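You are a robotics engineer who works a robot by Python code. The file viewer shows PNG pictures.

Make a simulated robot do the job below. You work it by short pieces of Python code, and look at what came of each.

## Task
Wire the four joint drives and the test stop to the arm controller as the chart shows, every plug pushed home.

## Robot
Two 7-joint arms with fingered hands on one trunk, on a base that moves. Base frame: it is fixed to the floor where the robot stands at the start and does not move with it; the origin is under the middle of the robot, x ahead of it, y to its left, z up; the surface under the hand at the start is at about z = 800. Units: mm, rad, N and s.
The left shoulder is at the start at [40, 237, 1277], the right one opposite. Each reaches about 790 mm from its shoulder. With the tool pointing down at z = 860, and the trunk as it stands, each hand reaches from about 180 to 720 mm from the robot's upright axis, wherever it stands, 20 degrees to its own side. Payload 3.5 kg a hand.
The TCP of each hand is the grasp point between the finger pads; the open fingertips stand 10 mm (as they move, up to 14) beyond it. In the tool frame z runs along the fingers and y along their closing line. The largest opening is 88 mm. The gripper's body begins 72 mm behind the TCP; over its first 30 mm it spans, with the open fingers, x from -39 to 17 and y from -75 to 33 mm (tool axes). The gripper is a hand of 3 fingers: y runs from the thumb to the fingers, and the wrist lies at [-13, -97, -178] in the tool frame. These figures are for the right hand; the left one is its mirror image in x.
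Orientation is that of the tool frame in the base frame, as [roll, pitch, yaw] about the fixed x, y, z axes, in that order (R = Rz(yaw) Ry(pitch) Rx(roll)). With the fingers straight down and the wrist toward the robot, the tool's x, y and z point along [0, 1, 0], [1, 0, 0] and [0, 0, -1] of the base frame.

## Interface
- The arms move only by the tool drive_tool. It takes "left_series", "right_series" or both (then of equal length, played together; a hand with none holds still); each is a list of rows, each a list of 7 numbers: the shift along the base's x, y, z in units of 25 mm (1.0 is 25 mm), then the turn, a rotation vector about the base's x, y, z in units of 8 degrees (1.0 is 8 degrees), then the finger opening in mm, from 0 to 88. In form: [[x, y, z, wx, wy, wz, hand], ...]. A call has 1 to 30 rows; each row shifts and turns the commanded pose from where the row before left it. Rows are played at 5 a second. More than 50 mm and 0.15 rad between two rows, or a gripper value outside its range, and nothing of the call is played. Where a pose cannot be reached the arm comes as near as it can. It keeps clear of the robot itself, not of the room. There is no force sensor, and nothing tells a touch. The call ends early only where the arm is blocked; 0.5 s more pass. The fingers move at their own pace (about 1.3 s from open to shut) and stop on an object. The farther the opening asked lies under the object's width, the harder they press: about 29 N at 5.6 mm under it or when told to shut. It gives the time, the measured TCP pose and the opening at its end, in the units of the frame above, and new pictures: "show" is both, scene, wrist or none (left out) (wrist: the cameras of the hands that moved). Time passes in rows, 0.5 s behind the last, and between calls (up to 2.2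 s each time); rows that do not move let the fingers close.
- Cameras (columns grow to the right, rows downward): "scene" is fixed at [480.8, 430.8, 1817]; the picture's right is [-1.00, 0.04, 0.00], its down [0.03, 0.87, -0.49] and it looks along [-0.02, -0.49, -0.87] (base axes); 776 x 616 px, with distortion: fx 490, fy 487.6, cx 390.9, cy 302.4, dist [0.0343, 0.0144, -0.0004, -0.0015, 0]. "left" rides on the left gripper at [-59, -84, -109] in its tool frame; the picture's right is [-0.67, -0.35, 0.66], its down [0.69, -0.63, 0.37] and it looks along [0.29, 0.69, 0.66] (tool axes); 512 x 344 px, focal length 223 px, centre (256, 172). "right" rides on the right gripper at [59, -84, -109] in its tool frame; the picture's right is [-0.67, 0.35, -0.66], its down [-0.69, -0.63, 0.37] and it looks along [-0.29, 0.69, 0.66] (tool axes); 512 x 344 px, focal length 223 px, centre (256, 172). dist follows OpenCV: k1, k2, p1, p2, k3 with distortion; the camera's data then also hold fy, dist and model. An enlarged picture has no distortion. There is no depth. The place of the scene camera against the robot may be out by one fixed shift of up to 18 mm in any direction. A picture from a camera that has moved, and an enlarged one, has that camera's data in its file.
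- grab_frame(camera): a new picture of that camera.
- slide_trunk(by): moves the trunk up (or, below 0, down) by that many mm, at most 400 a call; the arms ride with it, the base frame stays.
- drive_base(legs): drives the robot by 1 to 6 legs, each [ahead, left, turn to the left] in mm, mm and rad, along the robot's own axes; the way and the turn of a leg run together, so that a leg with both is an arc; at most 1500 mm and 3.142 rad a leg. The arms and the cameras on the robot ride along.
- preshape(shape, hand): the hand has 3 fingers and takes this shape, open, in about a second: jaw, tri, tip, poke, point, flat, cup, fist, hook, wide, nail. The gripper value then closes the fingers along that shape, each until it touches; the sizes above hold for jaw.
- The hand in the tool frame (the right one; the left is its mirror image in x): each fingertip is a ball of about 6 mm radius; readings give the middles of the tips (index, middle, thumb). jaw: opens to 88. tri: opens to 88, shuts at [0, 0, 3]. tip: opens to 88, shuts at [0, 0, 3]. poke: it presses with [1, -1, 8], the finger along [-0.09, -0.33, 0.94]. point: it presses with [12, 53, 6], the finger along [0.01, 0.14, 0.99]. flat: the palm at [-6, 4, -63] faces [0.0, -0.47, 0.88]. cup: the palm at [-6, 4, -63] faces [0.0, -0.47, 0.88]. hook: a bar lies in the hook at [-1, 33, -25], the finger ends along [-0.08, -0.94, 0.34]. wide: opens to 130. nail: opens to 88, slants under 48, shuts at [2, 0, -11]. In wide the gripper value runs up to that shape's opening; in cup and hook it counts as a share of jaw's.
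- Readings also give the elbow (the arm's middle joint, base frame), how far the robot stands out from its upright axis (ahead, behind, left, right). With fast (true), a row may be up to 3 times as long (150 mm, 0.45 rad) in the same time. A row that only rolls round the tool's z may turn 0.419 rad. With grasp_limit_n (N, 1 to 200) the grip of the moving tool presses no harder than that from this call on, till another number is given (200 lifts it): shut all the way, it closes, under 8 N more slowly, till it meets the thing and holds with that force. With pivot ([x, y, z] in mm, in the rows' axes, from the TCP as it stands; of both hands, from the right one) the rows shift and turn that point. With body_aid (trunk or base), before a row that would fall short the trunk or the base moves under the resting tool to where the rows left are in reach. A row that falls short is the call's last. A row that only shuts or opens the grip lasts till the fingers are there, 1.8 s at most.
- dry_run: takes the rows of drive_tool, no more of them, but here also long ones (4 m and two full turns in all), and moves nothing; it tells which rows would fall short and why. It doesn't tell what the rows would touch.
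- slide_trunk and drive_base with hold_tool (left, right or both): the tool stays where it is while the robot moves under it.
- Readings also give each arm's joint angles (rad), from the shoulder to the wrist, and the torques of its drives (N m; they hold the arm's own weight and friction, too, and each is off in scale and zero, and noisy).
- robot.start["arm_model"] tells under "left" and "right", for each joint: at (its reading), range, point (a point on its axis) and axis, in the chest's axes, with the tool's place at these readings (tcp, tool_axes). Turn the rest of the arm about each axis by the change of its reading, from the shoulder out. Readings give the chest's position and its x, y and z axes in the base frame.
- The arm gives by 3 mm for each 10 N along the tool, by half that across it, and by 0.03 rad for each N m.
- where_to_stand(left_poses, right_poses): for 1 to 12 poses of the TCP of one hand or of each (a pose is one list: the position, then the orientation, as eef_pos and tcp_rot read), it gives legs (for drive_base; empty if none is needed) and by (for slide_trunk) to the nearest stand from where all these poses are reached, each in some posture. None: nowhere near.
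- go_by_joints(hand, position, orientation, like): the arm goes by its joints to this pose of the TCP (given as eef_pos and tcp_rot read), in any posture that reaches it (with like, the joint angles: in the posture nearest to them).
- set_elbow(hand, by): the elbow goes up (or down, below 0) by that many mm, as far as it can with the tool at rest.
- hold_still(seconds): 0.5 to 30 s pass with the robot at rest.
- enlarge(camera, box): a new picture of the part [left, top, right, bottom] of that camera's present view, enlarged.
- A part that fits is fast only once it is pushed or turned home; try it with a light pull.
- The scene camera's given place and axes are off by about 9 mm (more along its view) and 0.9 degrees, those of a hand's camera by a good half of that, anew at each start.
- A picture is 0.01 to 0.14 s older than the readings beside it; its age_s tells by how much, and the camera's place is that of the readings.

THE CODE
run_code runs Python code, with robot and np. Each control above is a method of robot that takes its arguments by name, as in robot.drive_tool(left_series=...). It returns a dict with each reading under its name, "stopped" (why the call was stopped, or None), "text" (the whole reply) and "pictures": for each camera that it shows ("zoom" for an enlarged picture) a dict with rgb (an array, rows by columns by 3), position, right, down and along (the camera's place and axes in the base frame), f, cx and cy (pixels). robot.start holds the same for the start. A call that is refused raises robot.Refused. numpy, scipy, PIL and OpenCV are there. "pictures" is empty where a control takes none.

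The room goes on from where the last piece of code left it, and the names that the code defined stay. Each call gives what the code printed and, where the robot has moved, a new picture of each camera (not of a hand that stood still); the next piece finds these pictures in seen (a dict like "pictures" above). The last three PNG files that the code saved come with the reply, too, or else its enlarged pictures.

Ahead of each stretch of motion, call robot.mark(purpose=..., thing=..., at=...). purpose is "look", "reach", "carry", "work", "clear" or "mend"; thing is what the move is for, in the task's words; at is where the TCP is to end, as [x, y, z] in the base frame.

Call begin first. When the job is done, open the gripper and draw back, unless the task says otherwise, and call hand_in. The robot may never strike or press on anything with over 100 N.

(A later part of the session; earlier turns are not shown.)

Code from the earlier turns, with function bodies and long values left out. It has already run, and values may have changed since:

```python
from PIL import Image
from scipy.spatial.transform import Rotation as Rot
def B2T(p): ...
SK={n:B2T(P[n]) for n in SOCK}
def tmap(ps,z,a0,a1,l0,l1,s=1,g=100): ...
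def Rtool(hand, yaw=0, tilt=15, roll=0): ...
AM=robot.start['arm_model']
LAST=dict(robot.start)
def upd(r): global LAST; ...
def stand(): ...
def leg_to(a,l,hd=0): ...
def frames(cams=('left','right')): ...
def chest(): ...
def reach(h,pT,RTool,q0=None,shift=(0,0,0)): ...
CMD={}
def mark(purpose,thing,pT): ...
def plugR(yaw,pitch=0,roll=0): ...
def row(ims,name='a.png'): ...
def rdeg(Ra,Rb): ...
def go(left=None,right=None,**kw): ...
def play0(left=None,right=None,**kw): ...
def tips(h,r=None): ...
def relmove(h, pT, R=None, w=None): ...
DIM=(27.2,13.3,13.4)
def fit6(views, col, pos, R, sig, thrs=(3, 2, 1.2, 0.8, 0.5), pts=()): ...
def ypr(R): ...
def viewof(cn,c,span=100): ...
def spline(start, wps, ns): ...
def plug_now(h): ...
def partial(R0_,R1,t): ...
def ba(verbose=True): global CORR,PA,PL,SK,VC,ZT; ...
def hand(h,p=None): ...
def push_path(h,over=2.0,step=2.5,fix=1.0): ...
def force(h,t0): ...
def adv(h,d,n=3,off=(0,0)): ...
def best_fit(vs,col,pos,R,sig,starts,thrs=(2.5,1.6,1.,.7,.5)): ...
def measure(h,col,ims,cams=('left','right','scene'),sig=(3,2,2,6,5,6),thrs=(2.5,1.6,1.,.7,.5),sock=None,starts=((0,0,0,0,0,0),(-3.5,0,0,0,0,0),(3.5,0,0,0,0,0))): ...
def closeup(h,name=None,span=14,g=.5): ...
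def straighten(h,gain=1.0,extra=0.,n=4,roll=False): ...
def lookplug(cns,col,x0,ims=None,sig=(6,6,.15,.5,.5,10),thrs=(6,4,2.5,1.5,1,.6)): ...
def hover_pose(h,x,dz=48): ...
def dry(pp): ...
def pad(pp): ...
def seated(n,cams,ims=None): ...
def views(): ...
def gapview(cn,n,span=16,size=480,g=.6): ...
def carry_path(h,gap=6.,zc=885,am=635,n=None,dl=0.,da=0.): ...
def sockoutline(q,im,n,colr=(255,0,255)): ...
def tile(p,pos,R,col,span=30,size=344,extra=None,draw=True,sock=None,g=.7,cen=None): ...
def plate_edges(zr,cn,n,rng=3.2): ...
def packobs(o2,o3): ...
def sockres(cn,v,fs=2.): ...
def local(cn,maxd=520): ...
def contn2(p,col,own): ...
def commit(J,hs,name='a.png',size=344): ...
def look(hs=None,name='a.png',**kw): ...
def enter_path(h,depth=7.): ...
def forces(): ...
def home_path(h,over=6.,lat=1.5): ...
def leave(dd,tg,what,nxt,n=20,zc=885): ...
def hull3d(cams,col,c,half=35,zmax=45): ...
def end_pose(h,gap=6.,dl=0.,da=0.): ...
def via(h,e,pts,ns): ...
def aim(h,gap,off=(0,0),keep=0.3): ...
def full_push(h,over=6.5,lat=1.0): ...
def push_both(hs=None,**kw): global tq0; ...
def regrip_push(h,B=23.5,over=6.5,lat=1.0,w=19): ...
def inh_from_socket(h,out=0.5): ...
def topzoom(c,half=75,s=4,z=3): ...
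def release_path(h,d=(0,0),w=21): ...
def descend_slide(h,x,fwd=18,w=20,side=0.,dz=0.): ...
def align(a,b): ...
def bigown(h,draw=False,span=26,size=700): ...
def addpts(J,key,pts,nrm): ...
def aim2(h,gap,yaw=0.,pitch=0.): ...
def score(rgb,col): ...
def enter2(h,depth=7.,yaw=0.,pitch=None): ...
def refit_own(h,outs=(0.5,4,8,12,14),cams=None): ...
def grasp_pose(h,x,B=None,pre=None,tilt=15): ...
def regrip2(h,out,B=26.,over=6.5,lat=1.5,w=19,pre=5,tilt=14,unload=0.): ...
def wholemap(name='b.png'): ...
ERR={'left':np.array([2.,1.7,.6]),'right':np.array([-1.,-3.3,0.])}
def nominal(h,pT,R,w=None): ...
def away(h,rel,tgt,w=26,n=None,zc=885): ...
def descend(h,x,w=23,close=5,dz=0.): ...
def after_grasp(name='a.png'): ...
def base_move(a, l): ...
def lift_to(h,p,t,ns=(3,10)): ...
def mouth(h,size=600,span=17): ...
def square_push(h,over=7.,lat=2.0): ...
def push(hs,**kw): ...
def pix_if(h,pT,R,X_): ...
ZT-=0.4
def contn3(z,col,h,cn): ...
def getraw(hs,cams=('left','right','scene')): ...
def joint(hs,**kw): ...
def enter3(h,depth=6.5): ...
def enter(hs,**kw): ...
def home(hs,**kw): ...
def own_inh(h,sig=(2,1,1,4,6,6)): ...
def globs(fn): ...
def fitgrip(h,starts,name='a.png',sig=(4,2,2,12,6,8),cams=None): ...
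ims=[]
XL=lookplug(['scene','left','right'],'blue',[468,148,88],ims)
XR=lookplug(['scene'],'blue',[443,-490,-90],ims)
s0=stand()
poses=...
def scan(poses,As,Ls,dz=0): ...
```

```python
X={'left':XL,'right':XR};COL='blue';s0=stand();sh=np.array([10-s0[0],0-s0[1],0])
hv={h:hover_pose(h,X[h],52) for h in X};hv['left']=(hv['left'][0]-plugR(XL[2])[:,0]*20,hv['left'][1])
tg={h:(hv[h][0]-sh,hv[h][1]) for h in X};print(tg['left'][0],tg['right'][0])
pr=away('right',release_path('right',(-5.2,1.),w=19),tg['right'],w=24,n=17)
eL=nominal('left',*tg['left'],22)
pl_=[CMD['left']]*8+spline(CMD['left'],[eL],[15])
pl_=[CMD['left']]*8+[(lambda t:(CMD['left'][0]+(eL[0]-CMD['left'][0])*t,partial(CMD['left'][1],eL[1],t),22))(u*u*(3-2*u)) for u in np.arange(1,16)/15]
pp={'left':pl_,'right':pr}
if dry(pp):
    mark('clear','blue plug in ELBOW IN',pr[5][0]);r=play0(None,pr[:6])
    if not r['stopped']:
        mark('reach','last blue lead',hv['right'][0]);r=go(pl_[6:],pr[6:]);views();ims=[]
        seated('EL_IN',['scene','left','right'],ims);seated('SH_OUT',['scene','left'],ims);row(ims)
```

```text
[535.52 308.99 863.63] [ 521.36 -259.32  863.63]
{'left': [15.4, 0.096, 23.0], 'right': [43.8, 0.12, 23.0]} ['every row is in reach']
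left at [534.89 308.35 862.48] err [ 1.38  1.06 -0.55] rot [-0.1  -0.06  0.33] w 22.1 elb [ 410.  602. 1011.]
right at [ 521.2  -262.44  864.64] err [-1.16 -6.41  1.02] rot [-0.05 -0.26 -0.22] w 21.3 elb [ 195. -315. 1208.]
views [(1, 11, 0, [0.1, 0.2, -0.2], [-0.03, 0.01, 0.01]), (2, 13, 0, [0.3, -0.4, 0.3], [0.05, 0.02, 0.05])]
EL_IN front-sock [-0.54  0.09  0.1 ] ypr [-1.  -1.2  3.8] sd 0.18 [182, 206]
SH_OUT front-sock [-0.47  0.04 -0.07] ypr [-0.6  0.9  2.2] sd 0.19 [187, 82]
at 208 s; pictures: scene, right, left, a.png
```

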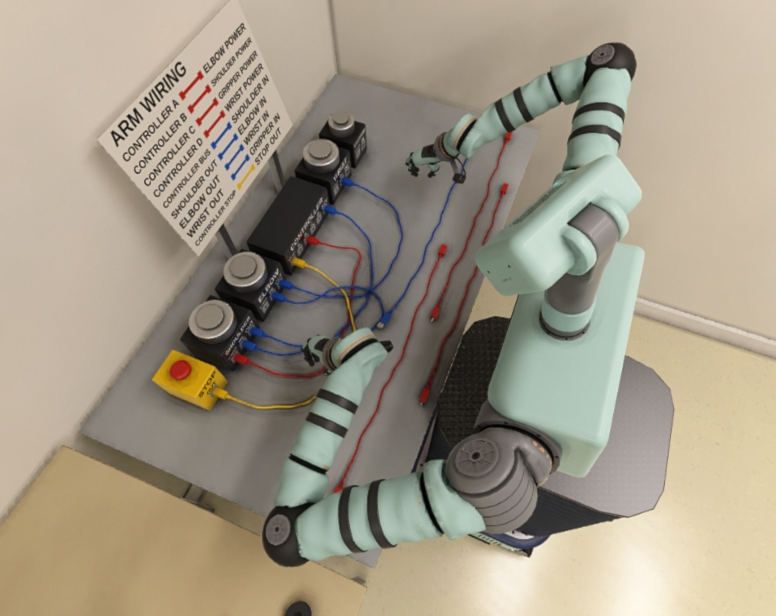

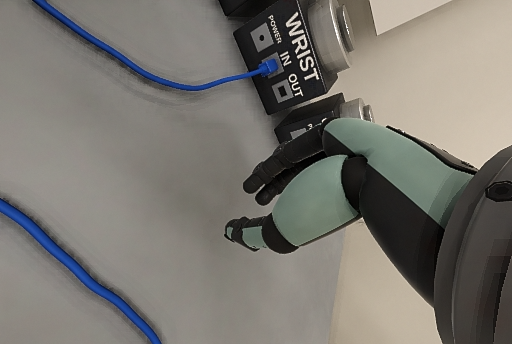

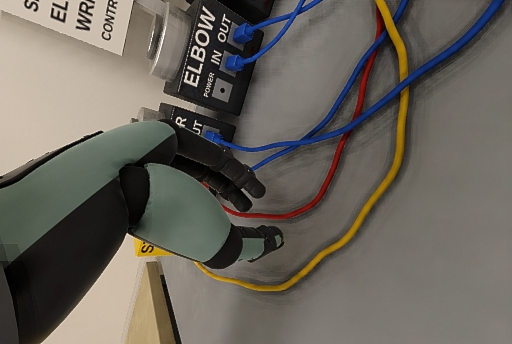

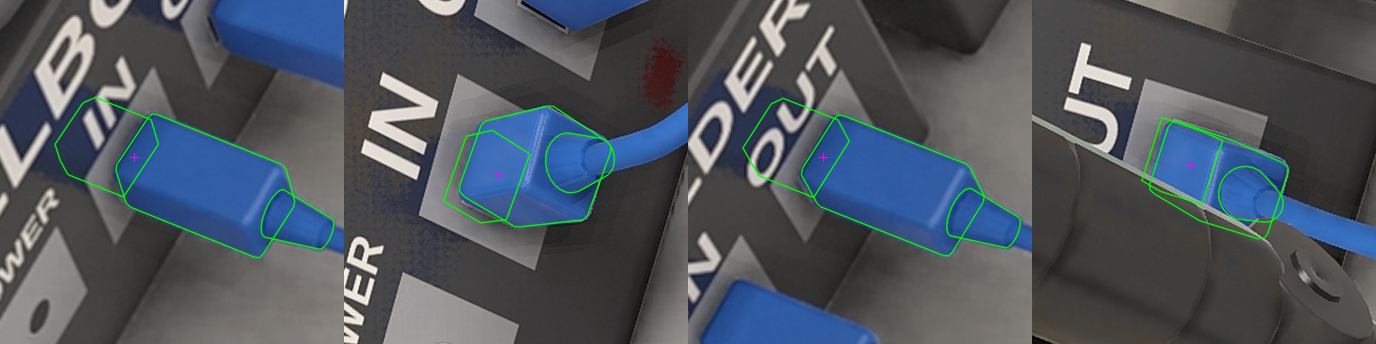

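```python
base_move(10,0);views();ims=[]
X['left']=lookplug(['left'],'blue',XL,ims);X['right']=lookplug(['right'],'blue',XR,ims)
for h in X: print(h,hand(h)[0],(hand(h)[0]-hv[h][0]).round(1),B2T(LAST[h+'_elbow']))
row(ims)
v=viewof('left',np.array([470,120,ZT]),200);Image.fromarray(tmap([v],ZT+3,420,530,50,200,s=6,g=10)).save('b.png')
```

```text
stand [10.86  8.44 -0.08] None [array([-1.4, -5.3,  0. ]), array([ -5.7, -12. ,  -0.3])]
views [(3, 22, 0, [-0.3, 1.0, -0.6], [-0.1, -0.06, -0.03]), (1, 3, 0, [-0.0, -0.2, -0.2], [0.06, 0.0, -0.01])]
['left'] blue [466.05 145.98  78.48] z 6.7 n [280]
['right'] blue [ 441.99 -490.43  -92.35] z 6.6 n [329]
left [453.92 105.91 863.49] [-3.3  2.7 -0.1] [ 329.64  399.73 1007.3 ]
right [ 439.19 -464.97  863.46] [-3.9  0.1 -0.2] [ 115.47 -513.96 1206.3 ]
at 211 s; pictures: scene, right, left, a.png, b.png
```

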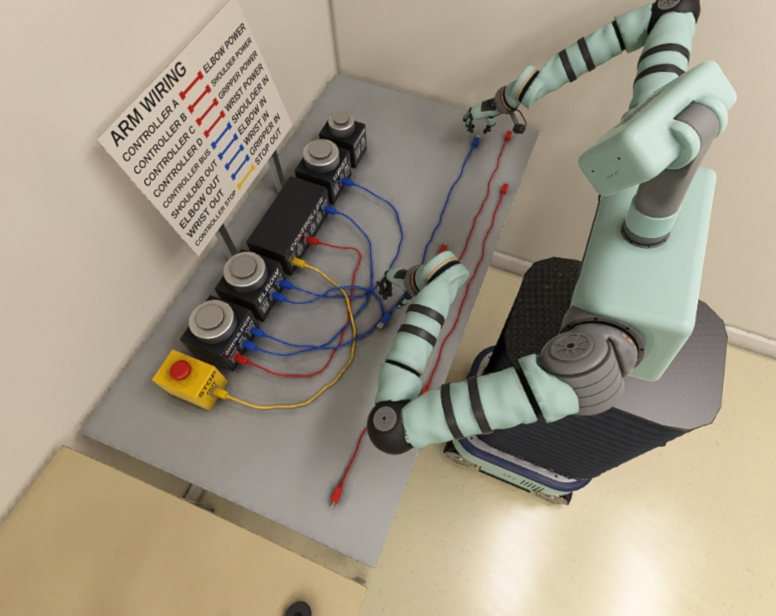

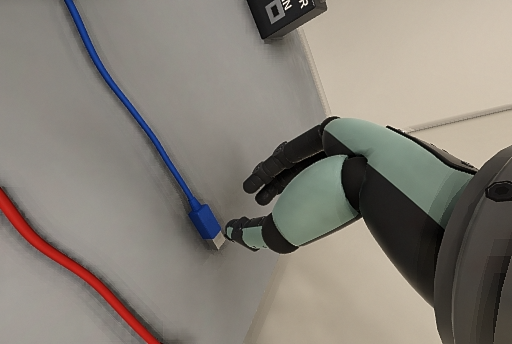

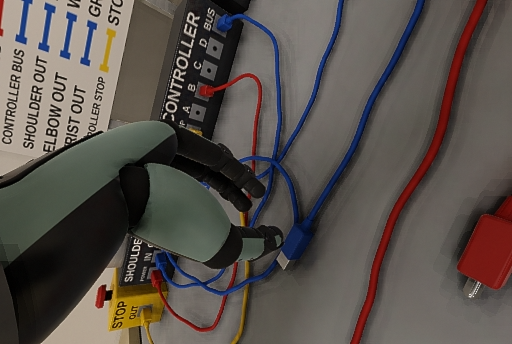

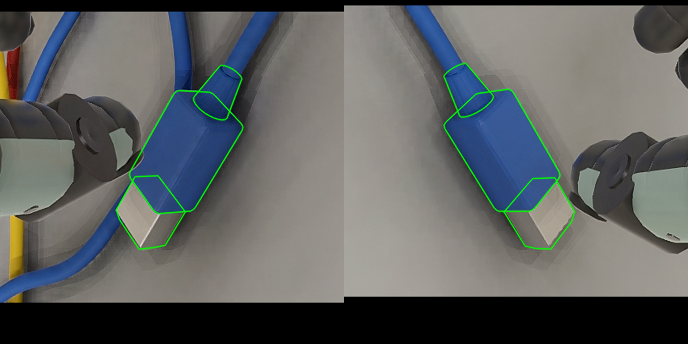

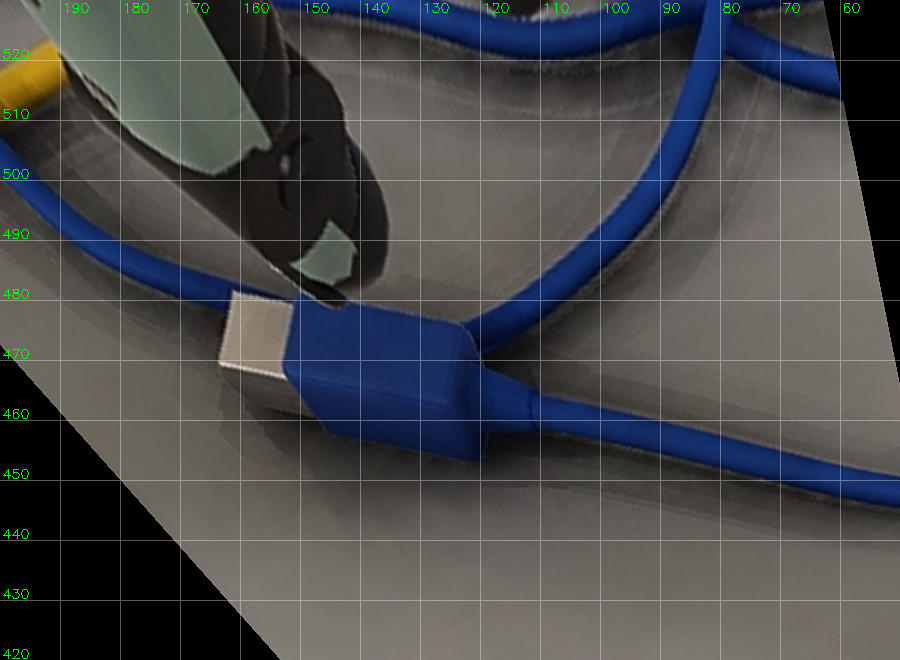

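```python
def resync_cmd():
    for h in CMD: CMD[h]=(hand(h)[0]-ERR[h],CMD[h][1],CMD[h][2])
resync_cmd()
h='left';x=X[h];d=plugR(x[2])[:,0];n_=plugR(x[2])[:,1]
p,R=grasp_pose(h,x,B=24.3);eg=relmove(h,p,R,20);p2,R2=grasp_pose(h,x,B=24.3,tilt=9);el_=relmove(h,p2+[0,0,-.8],R2,20)
pL=spline(CMD[h],[(el_[0]-d*27+[0,0,16],el_[1],20),(el_[0]-d*26+[0,0,.5],el_[1],20),(el_[0]-d*12-n_*.5,el_[1],20),(el_[0]+d*3.5-n_*.8,el_[1],20)],[3,3,2,3])
pL+=[((el_[0]+eg[0])/2+d*1,partial(el_[1],eg[1],.5),20),eg,eg]
h='right';p,R=grasp_pose(h,X[h],B=24.3);e=relmove(h,p,R,23)
pR=spline(CMD[h],[(e[0]+[0,0,14],e[1],23),e],[6,6])+[e,e]
pp={'left':pL,'right':pR}
if dry(pp):
    mark('reach','plugs of the last blue lead',eg[0]);go(pL,pR);views();ims=[]
    for h in X:
        xx=lookplug([h],'blue',X[h],ims,sig=(3,3,.15,.5,.5,8),thrs=(4,2.5,1.5,1,.6));X[h]=xx;print(h,'tcp-target',(hand(h)[0]-grasp_pose(h,xx,B=24.3)[0]).round(1),'tips z',(tips(h)[:,2]-ZT).round(1))
    row(ims);Image.fromarray(topzoom((475,125),half=60,s=6)).save('b.png')
```

```text
{'left': [15.7, 0.052, 14.0], 'right': [8.1, 0.001, 14.0]} ['every row is in reach']
left at [462.62 122.21 812.13] err [3.42 1.74 1.1 ] rot [-0.   -0.16  0.09] w 20.2 elb [305. 414. 978.]
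right at [ 441.31 -465.09  812.78] err [-2.68 -2.24  1.15] rot [-0.05 -0.4  -0.49] w 21.3 elb [ 128. -525. 1171.]
views [(3, 22, 0, [0.3, 1.2, -0.6], [-0.13, 0.01, 0.01]), (0, 0, 0, [0.0, 0.0, 0.0], [0.0, 0.0, 0.0])]
['left'] blue [465.39 145.81  78.89] z 6.7 n [219]
left tcp-target [0.8 1.5 0.4] tips z [ 6.4 10.3  8.2]
['right'] blue [ 439.62 -490.72  -93.3 ] z 6.6 n [184]
right tcp-target [0.3 1.4 1.2] tips z [ 5.7 10.7  8.6]
at 214 s; pictures: scene, right, left, a.png, b.png
```

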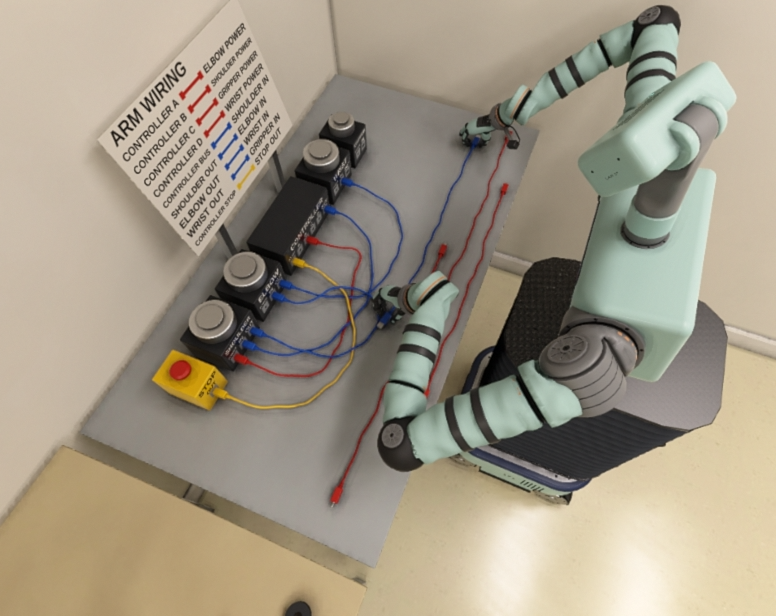

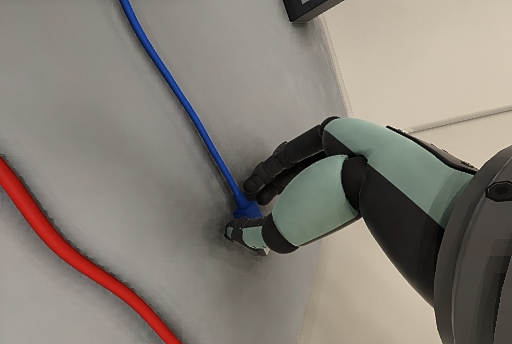

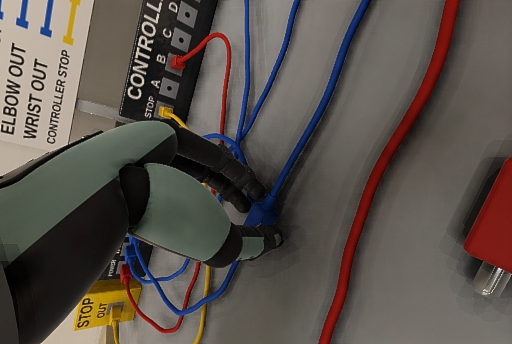

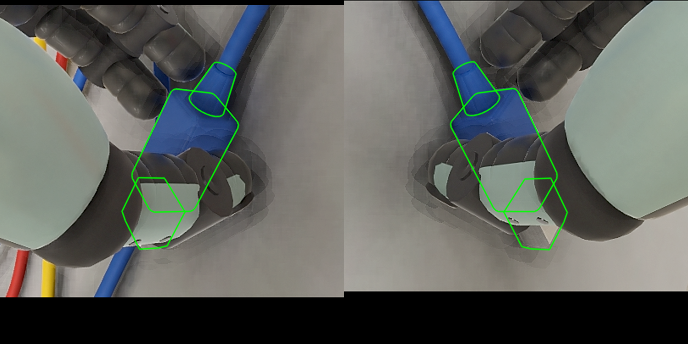

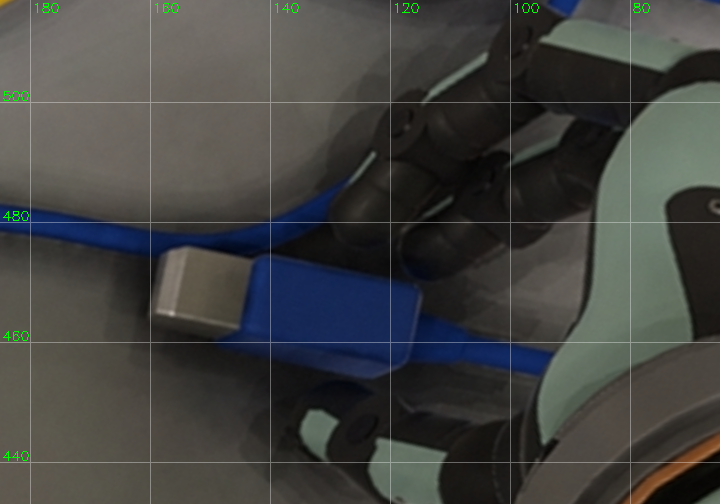

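```python
BACK=23.0;pp={}
for h in X:
    p,R=grasp_pose(h,X[h]);e=relmove(h,p+[0,0,.8],R,5);e=(np.r_[e[0][:2],CMD[h][0][2]],CMD[h][1],5);print((e[0]-CMD[h][0]).round(1))
    pp[h]=[(e[0],e[1],CMD[h][2]),e,e,e]
go(pp['left'],pp['right']);after_grasp()
```

```text
[-0.5 -0.2  0. ]
[-0.4 -2.7  0. ]
left at [460.78 123.53 812.48] err [2.12 3.25 1.45] rot [-0.   -0.15  0.06] w 9.6 elb [305. 414. 978.]
right at [ 441.63 -467.36  812.92] err [-2.   -1.84  1.3 ] rot [ 0.01 -0.35 -0.51] w 6.0 elb [ 124. -524. 1173.]
views [(3, 22, 0, [0.3, 0.4, 0.2], [-0.11, 0.05, 0.02]), (0, 0, 0, [0.0, 0.0, 0.0], [0.0, 0.0, 0.0])]
left tcp-target [-0.4  0.8  0.3] [[-4.8, 9.9, 2.7], [8.6, 11.5, 2.6], [1.0, -8.2, 1.9]] tip heights [ 6.8 10.3  9. ]
  plug [468.  147.3 808.3] ypr [75.8  0.7  0.6] [198] in tool [22.6 -2.   9.8] yaw change -3.1
right tcp-target [0.7 0.4 1.3] [[4.8, 7.9, 3.5], [-8.7, 11.1, 3.6], [-2.2, -10.3, 1.8]] tip heights [ 7.  10.4 10.4]
  plug [ 444.  -492.9  808.1] ypr [-84.4  -1.6  -0.6] [187] in tool [-23.4  -1.5  11.3] yaw change 8.9
at 216 s; pictures: scene, right, left, a.png
```

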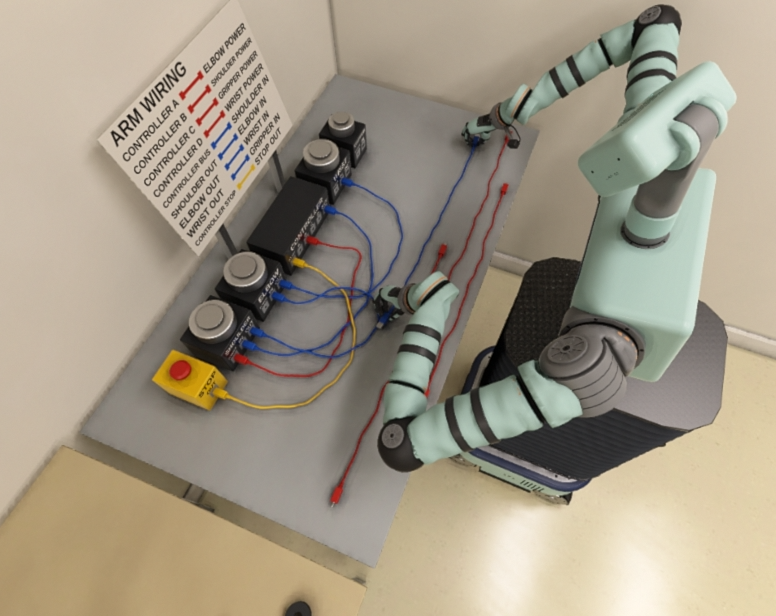

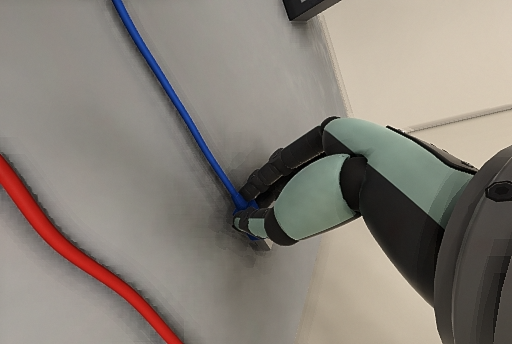

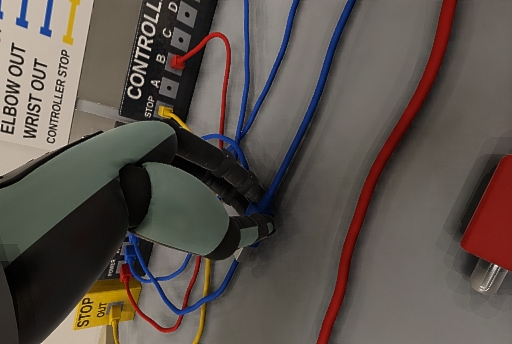

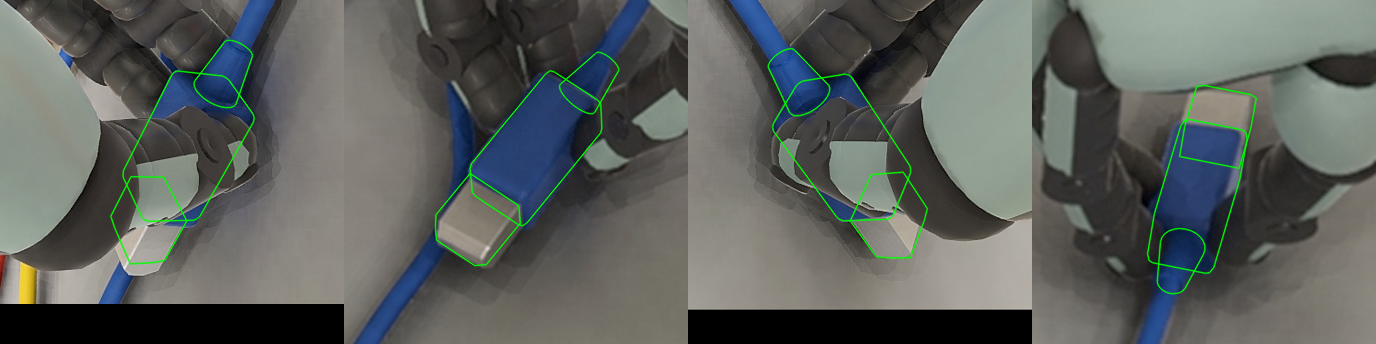

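```python
TGT={'left':'WR_OUT','right':'GR_IN'}
def carry_to(h,p,yaw,n=14,lift=34,tilt=15,mid=None):
    s=CMD[h];e=nominal(h,p,Rtool(h,yaw,tilt),s[2]);w=[(s[0]+[2,0,lift],partial(s[1],e[1],.02),s[2])]
    if mid is not None: return spline(s,w+[(np.array(mid[0],float)-ERR[h],partial(s[1],e[1],mid[1]),s[2]),e],[4,n//2,n-n//2])
    return spline(s,w+[e],[4,n])
pp={'left':carry_to('left',[632,5,862],16,n=13,mid=([560,88,862],.45)),'right':carry_to('right',[652,-392,860],-16,n=13,mid=([550,-440,858],.5))}
if dry(pp):
    mark('carry','last blue lead to WRIST OUT and GRIPPER IN',SK['WR_OUT']-[42,0,-3]);go(pp['left'],pp['right']);views();row([own_inh(h,sig=(3,1.5,1.5,5,8,8)) for h in TGT]);wholemap('b.png')
    for h in TGT: print(h,ypr(plug_now(h)[1]),LAST[h+'_fingertips'])
    s0=stand();print(reach('right',*hand('right'),q0=LAST['right_joint angles'],shift=(88-s0[0],-110-s0[1],0)))
```

```text
{'left': [22.7, 0.082, 17.0], 'right': [23.8, 0.117, 17.0]} ['every row is in reach']
left at [631.54   6.66 860.55] err [ 1.54  3.36 -0.85] rot [-0.    0.21  0.21] w 7.2 elb [ 379.  307. 1026.]
right at [ 651.67 -390.7   860.24] err [-1.33 -2.    0.24] rot [ 0.36  0.16 -0.63] w 7.0 elb [ 302. -437. 1067.]
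views [(5, 25, 1, [-0.2, 0.4, 0.2], [-0.07, 0.0, -0.02]), (4, 20, 0, [0.7, 1.1, 0.2], [-0.19, 0.06, 0.02])]
left in tool [26.7  0.2  8.3] turned [  3.  -10.   -9.4] [98]
right in tool [-24.4  -1.7   9.8] turned [-4.4 -4.2 -0.2] [215]
left [15.01 -9.51  0.33] [[-5.0, 5.0, 1.9], [9.1, 12.1, 4.1], [-1.5, -6.9, 1.4]]
right [-19.37  -6.53  -3.41] [[5.4, 7.2, 2.7], [-9.2, 11.4, 2.7], [-2.2, -10.3, 1.8]]
(array([ 0.8 ,  1.08, -0.49,  1.61,  1.9 , -1.3 , -0.58]), np.float64(0.0), array([ 330., -585., 1007.]))
at 220 s; pictures: scene, right, left, a.png, b.png
```

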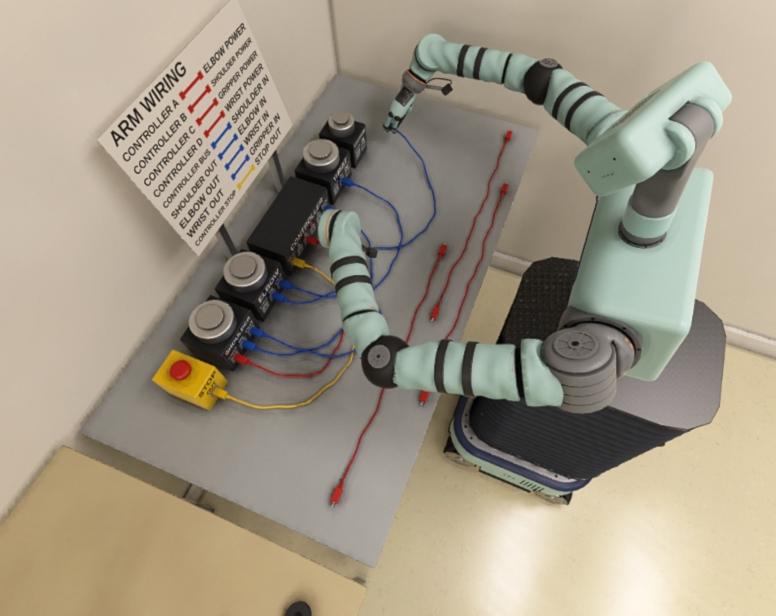

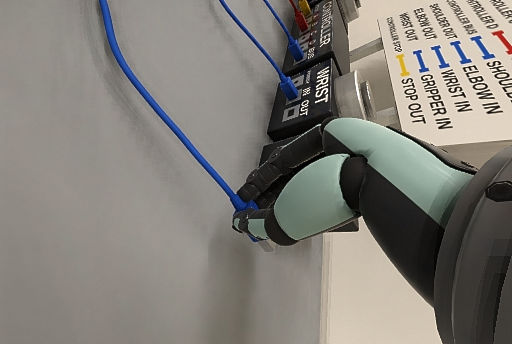

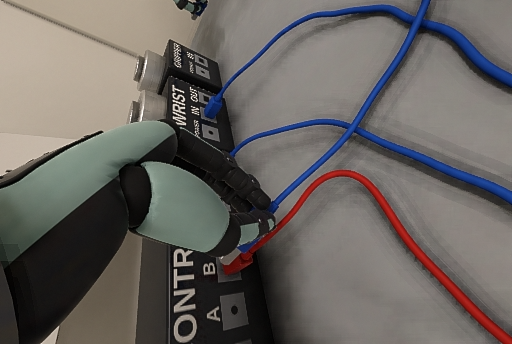

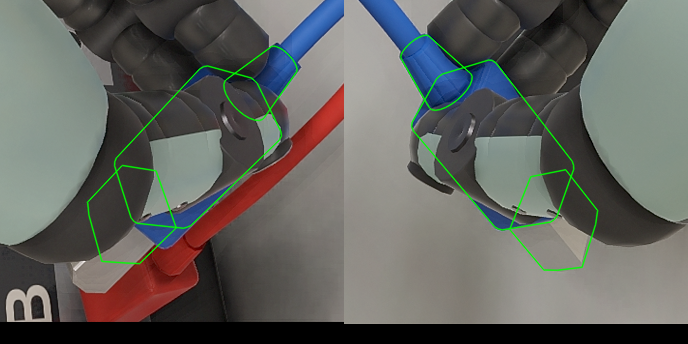

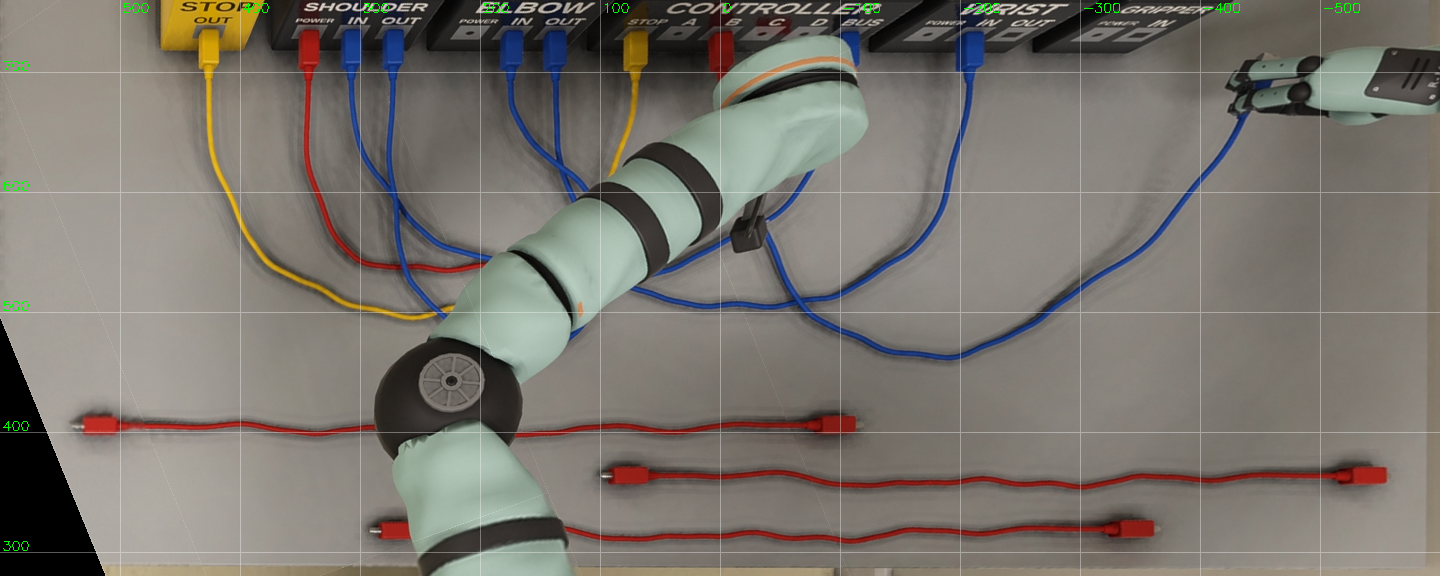

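```python
h='left';pos,R=plug_now(h)
bb=fitgrip(h,[(pos+R@np.array([dx,0,dz]),R@Rot.from_rotvec(np.radians([ro,pi,0])).as_matrix()) for dx in(2,4) for (dz,pi) in((0,0),(-2,8)) for ro in(0,-15,15)],cams=('left','right'),sig=(3,2,2,10,8,8))
print(tips(h),hand(h)[0],(tips(h)-bb[0])@bb[1])
```

```text
[659.2  16.7 863. ] [ 20.1 -17.7  14.8] [85]
[659.7  16.  861.5] [ 19.7 -16.5   2.4] [86]
[659.   16.6 862.9] [ 18.6 -15.6  18.3] [84]
[660.1  14.3 858.9] [14.5 -9.4  4.7] [65]
[660.1  15.2 860.2] [ 17.1 -13.    3.1] [85]
[660.1  14.4 859.4] [13.3 -8.4 13.7] [65]
[659.4  16.6 862.9] [ 20.4 -18.1  14.3] [85]
[659.8  15.9 861.5] [ 19.9 -16.7   2.9] [86]
[659.2  16.6 862.8] [ 18.9 -16.1  17.9] [84]
[660.4  14.5 859.3] [ 15.2 -10.5   6.7] [66]
[660.3  15.2 860.3] [ 17.4 -13.5   3.8] [85]
[660.1  16.2 861.9] [ 18.6 -15.4  20.9] [85]
in tool [28.3 -0.9  6.4]
[[629.25   1.01 857.4 ]
 [644.86  -1.86 858.84]
 [629.07  13.35 858.8 ]] [632.04   7.02 860.52] [[-33.47  -3.59   5.74]
 [-19.9  -11.66   3.56]
 [-29.25   8.08   5.46]]
at 220 s; pictures: a.png
```

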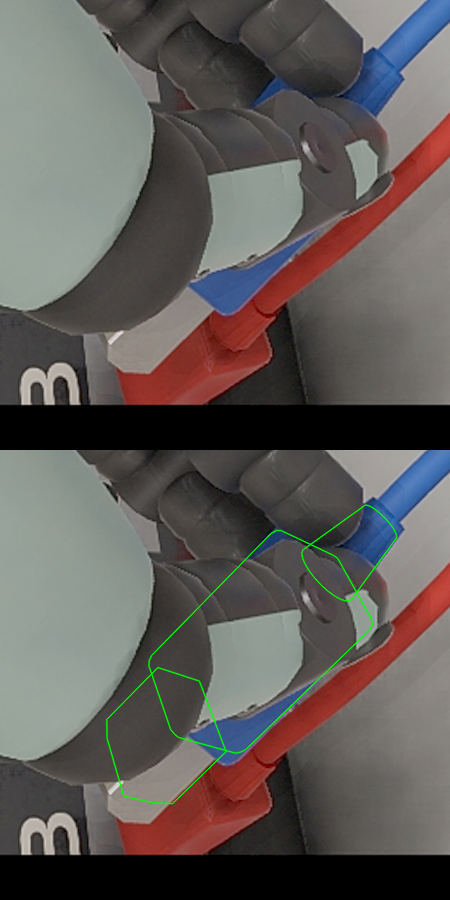

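```python
h='left';p,Rh=hand(h);v=viewof(h,p+[8,0,0],110);rear=np.array([634,7,855.]);out=[]
for ya in(15,30,42):
    for pi in(-10,-25,-38):
        for ro in(-20,15):
            R=plugR(ya,pi,ro);ff=fit6([v],COL,rear+R[:,0]*27.2,R,(5,4,4,20,15,15),(4,2.5,1.5,.8,.5));out.append(ff)
out.sort(key=lambda f:-f[3][0])
for ff in out[:6]: print(ff[0].round(1),ypr(ff[1]).round(1),ff[3],((tips(h)-ff[0])@ff[1]).round(1).tolist())
row([tile(v,out[0][0],out[0][1],COL,span=30,size=500,draw=False,g=.55)]+[tile(v,ff[0],ff[1],COL,span=30,size=500,g=.55) for ff in out[:2]])
```

```text
[656.1  18.6 866. ] [ 26.7 -24.7  -6.5] [94] [[-32.5, -4.3, 5.1], [-20.4, -13.4, 0.0], [-27.1, 6.8, 5.4]]
[657.1  18.  865.2] [ 25.8 -24.3  -0.6] [94] [[-32.8, -3.2, 6.2], [-20.6, -12.6, 2.2], [-27.5, 7.9, 5.5]]
[654.3  19.5 867.2] [ 26.8 -24.3 -11.7] [94] [[-32.0, -5.8, 2.6], [-19.9, -14.4, -3.2], [-26.5, 5.3, 3.9]]
[651.8  19.4 868.7] [ 41.1 -38.9   3.3] [94] [[-29.7, 1.6, 9.4], [-21.2, -11.1, 5.1], [-22.7, 10.7, 4.9]]
[654.6  19.3 867. ] [ 26.9 -24.4 -11.1] [94] [[-32.1, -5.5, 3.1], [-20.0, -14.2, -2.6], [-26.6, 5.5, 4.2]]
[652.9  19.1 867.9] [ 38.9 -37.1   4.5] [94] [[-30.1, 1.5, 9.4], [-21.0, -10.9, 5.3], [-23.2, 10.9, 5.2]]
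at 220 s; pictures: a.png
```

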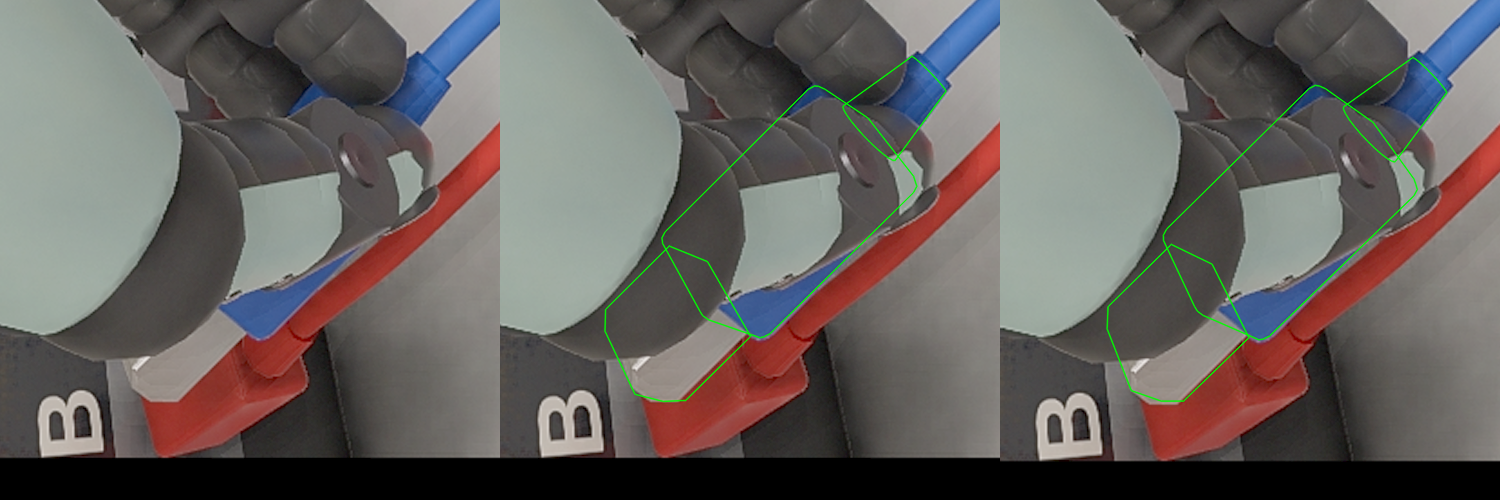

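```python
def base_hold(a,l,which='both'):
    s0=stand();p0={h:hand(h) for h in CMD};r=upd(robot.drive_base(legs=[leg_to(a,l)],hold_tool=which));frames()
    for h in CMD:
        p,R=hand(h);print(h,'moved',(p-p0[h][0]).round(1),rdeg(R,p0[h][1]).round(1),'elb',B2T(LAST[h+'_elbow']).round());CMD[h]=(p-ERR[h],R@p0[h][1].T@CMD[h][1],CMD[h][2])
    print('stand',stand(),r['stopped']);return r
r=base_hold(90,-104);views();print([LAST[h+'_fingertips'] for h in TGT],[LAST[h+'_joint angles'] for h in TGT])
row([tile(viewof(h,hand(h)[0]+[8,0,0],110),*plug_now(h),COL,span=30,size=450,draw=h=='right',g=.55) for h in TGT])
```

```text
left moved [-1.   1.2  0.8] [-0.1 -0.  -0.2] elb [ 394.  322. 1032.]
right moved [-0.9  1.3 -1. ] [0.1 0.1 0.3] elb [ 333. -595. 1086.]
stand [  90.59 -109.47    0.04] None
views [(5, 24, 1, [0.1, 0.1, 0.0], [-0.04, 0.08, 0.04]), (4, 21, 0, [1.0, -0.2, 0.1], [-0.1, 0.08, 0.02])]
[[[-5.0, 5.0, 1.9], [10.3, 11.6, 3.9], [-1.5, -6.7, 2.4]], [[4.4, 5.0, 1.8], [-9.0, 11.0, 3.5], [0.0, -8.8, 1.9]]] [[1.117, 0.965, -0.932, 1.824, 1.555, -1.098, -0.056], [1.065, 1.316, -0.986, 1.63, 2.1, -0.937, -0.759]]
at 224 s; pictures: scene, a.png
```

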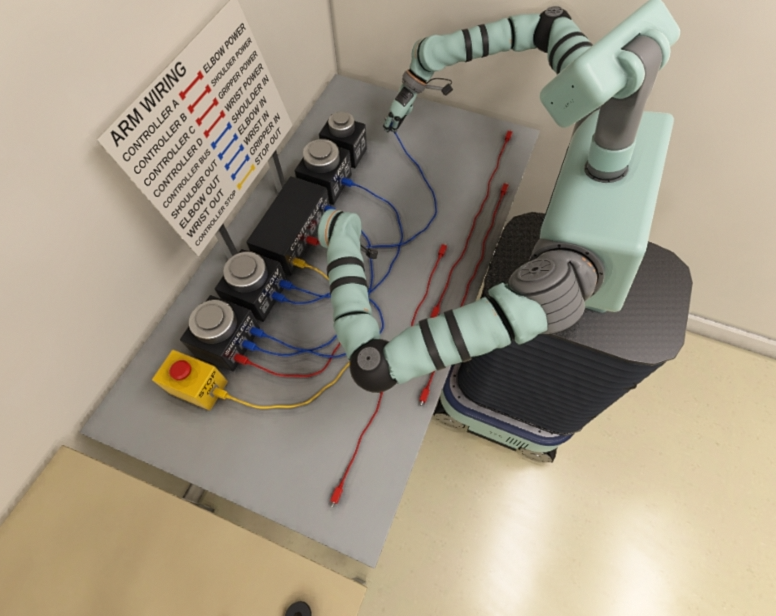

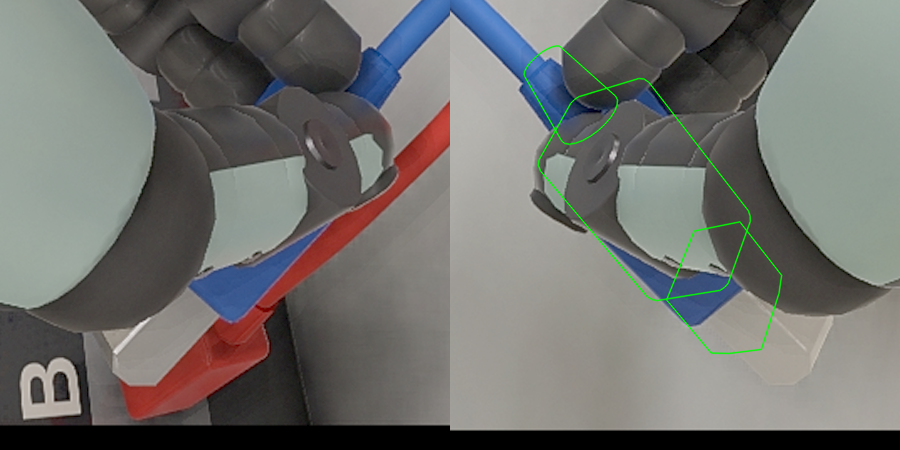

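```python
def sdbox(q):
    c=np.array([-DIM[0]/2,0,0]);b=np.array(DIM)/2-1.2;d=np.abs(q-c)-b
    return np.linalg.norm(np.maximum(d,0),axis=-1)+np.minimum(d.max(-1),0)-1.2
ims=[]
for h in TGT:
    sg=1 if h=='left' else -1;p,Rh=hand(h);o='left' if h=='right' else 'right';vv=[v for v in(viewof(cn,p+[10,0,0],110) for cn in(h,'scene',o)) if v is not None];out=[]
    for ya in(15,28):
        for pi in(-10,-25):
            for ro in(-15,10,35):
                R=plugR(sg*ya,pi,sg*ro);ff=fit6(vv,COL,p+[2,0,-5]+R[:,0]*27.2,R,(4,2,2,15,12,12),(4,2.5,1.5,.8,.5));out.append(ff+(sdbox((tips(h)-ff[0])@ff[1]),))
    out.sort(key=lambda f:-f[3][0]+6*np.abs(f[4][1:]-5.5).sum())
    for ff in out[:4]: print(h,ff[0].round(1),ypr(ff[1]).round(1),ff[3],ff[4].round(1))
    ims.append(np.hstack([tile(v,out[0][0],out[0][1],COL,span=30,size=450,g=.55) for v in (vv+vv)[:3]]))
Image.fromarray(np.vstack(ims)).save('a.png')
```

```text
left [655.   20.8 866.2] [ 32.2 -27.9  -2. ] [95, 0] [5.8 5.3 2.3]
left [656.2  20.1 865.1] [ 28.1 -23.7   8.3] [95, 0] [6.  4.8 2.6]
left [655.6  20.5 865.7] [ 30.5 -26.1  -0.8] [94, 0] [5.9 5.3 2.2]
left [656.1  19.8 864.7] [ 24.6 -19.6  15.7] [94, 0] [5.8 5.4 1.6]
right [ 675.9 -402.2  864.6] [-31.8 -29.   -7.3] [101, 15, 94] [4.5 3.9 4.4]
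right [ 675.9 -402.2  864.5] [-31.8 -28.9  -7.3] [101, 15, 94] [4.5 3.9 4.4]
right [ 675.9 -402.2  864.5] [-31.8 -29.   -6.6] [101, 15, 94] [4.5 3.9 4.3]
right [ 675.9 -402.2  864.5] [-31.8 -28.9  -6.5] [101, 15, 95] [4.5 3.9 4.3]
at 224 s; pictures: a.png
```

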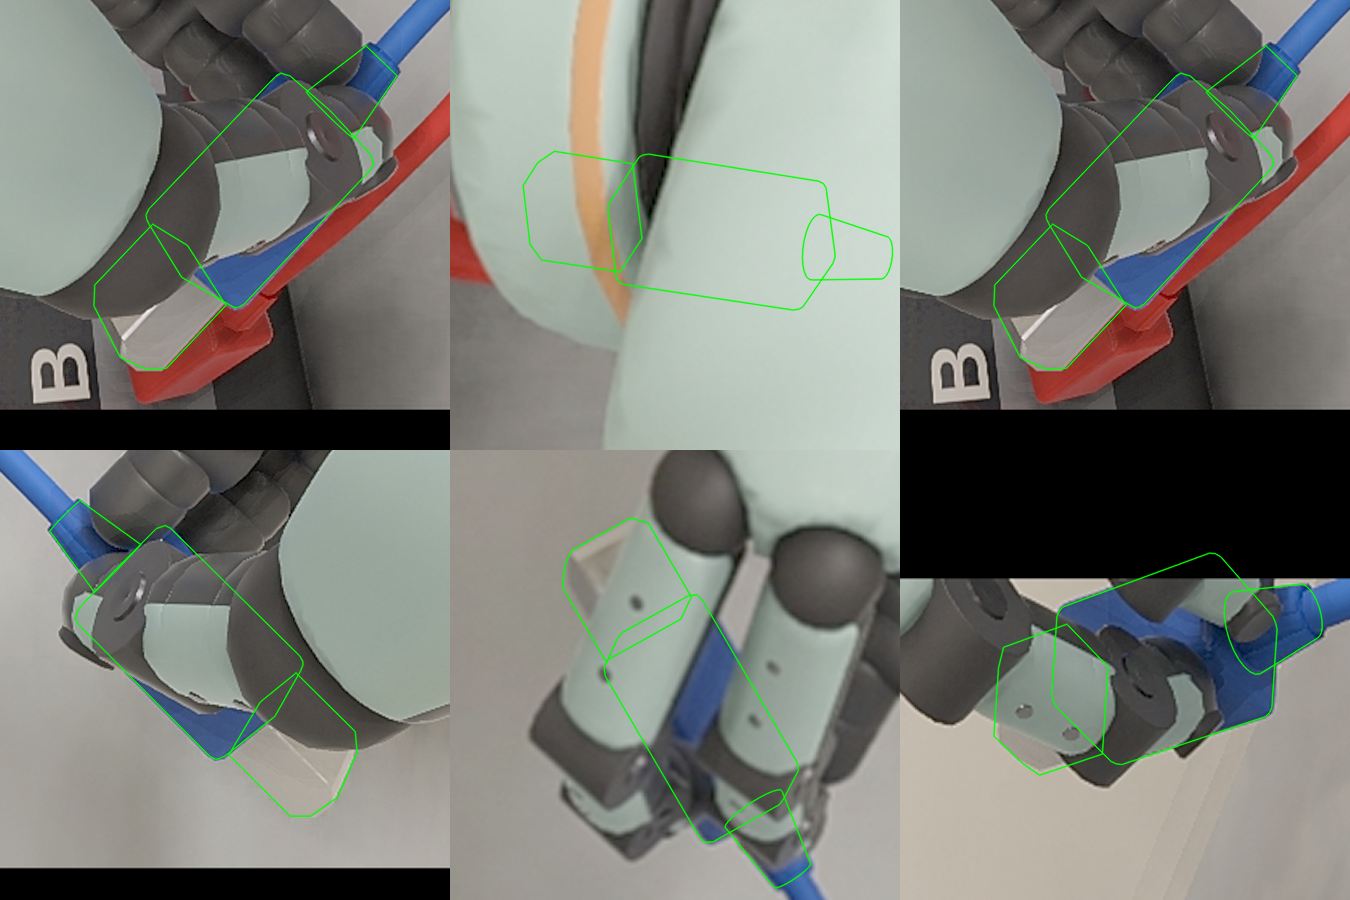

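```python
def lay_path(h,p,yaw,wp,ns,tilt=4,w=24):
    s=CMD[h];e=relmove(h,[p[0],p[1],ZT+12.8],Rtool(h,yaw,tilt),5);off=e[0]-[p[0],p[1],ZT+12.8]
    return spline(s,[(np.array(q,float)+off,partial(s[1],e[1],t),5) for q,t in wp]+[e],ns)+[e,(e[0],e[1],w),(e[0],e[1],w)]
pp={'left':lay_path('left',(650,-240),-8,[([630,-110,858],.4),([644,-228,850],.85)],[5,5,4]),
    'right':lay_path('right',(654,-374),6,[([653,-382,850],.5),([654,-376,834],.9)],[5,5,4])}
if dry(pp):
    mark('mend','blue plugs laid down to grip them mid-body',[650,-240,ZT+13]);go(pp['left'],pp['right']);views()
def findlaid(h,yaws=(-25,0,25),rolls=(0,-35,35),back=1.,size=400):
    p,Rh=hand(h);o='left' if h=='right' else 'right';vv=[v for v in(viewof(cn,p+[10,0,-5],110) for cn in(h,'scene',o)) if v is not None];out=[]
    for ya in yaws:
        for ro in rolls:
            R=plugR(ya,0,ro);out.append(fit6(vv,COL,np.array([p[0]+back,p[1],ZT+6.7+abs(ro)*.05])+R[:,0]*27.2,R,(5,5,1,15,3,12),(6,4,2.5,1.5,.8,.5)))
    out.sort(key=lambda f:-sum(np.sqrt(f[3])))
    for ff in out[:3]: print(h,ff[0].round(1),ypr(ff[1]).round(1),ff[3])
    tl=[tile(v,out[0][0],out[0][1],COL,span=32,size=size,g=.55) for v in vv];return out[0],np.hstack(tl+[np.zeros_like(tl[0])]*(3-len(tl)))
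FL={h:findlaid(h) for h in TGT};Image.fromarray(np.vstack([FL[h][1] for h in TGT])).save('a.png')
```

```text
{'left': [29.7, 0.046, 17.0], 'right': [5.6, 0.046, 17.0]} ['every row is in reach']
left at [ 650.59 -240.12  812.61] err [ 2.57  1.84 -1.18] rot [0.1  0.15 0.22] w 22.7 elb [ 449.   53. 1021.]
right at [ 652.63 -374.48  814.3 ] err [-1.66 -3.56  1.15] rot [ 0.2  -0.04 -0.93] w 21.8 elb [ 384. -544. 1044.]
views [(1, 3, 0, [-0.4, -0.5, -0.5], [0.03, -0.03, 0.02]), (0, 0, 0, [0.0, 0.0, 0.0], [0.0, 0.0, 0.0])]
left [ 678.9 -245.1  809. ] [-24.    7.    4.1] [125, 0, 14]
left [ 678.7 -246.5  807.6] [-25.5   8.3  -1.2] [125, 0, 14]
left [ 679.  -245.   809.1] [-23.8   7.    5.4] [125, 0, 13]
right [ 678.8 -381.9  811.6] [-14.6  -8.4  10.3] [147, 10, 0]
right [ 679.1 -381.2  811.1] [-13.6  -7.7 -10.5] [146, 7, 0]
right [ 680.3 -378.1  807.3] [-7.8 -1.  -0.4] [149, 6, 0]
at 229 s; pictures: scene, right, left, a.png
```

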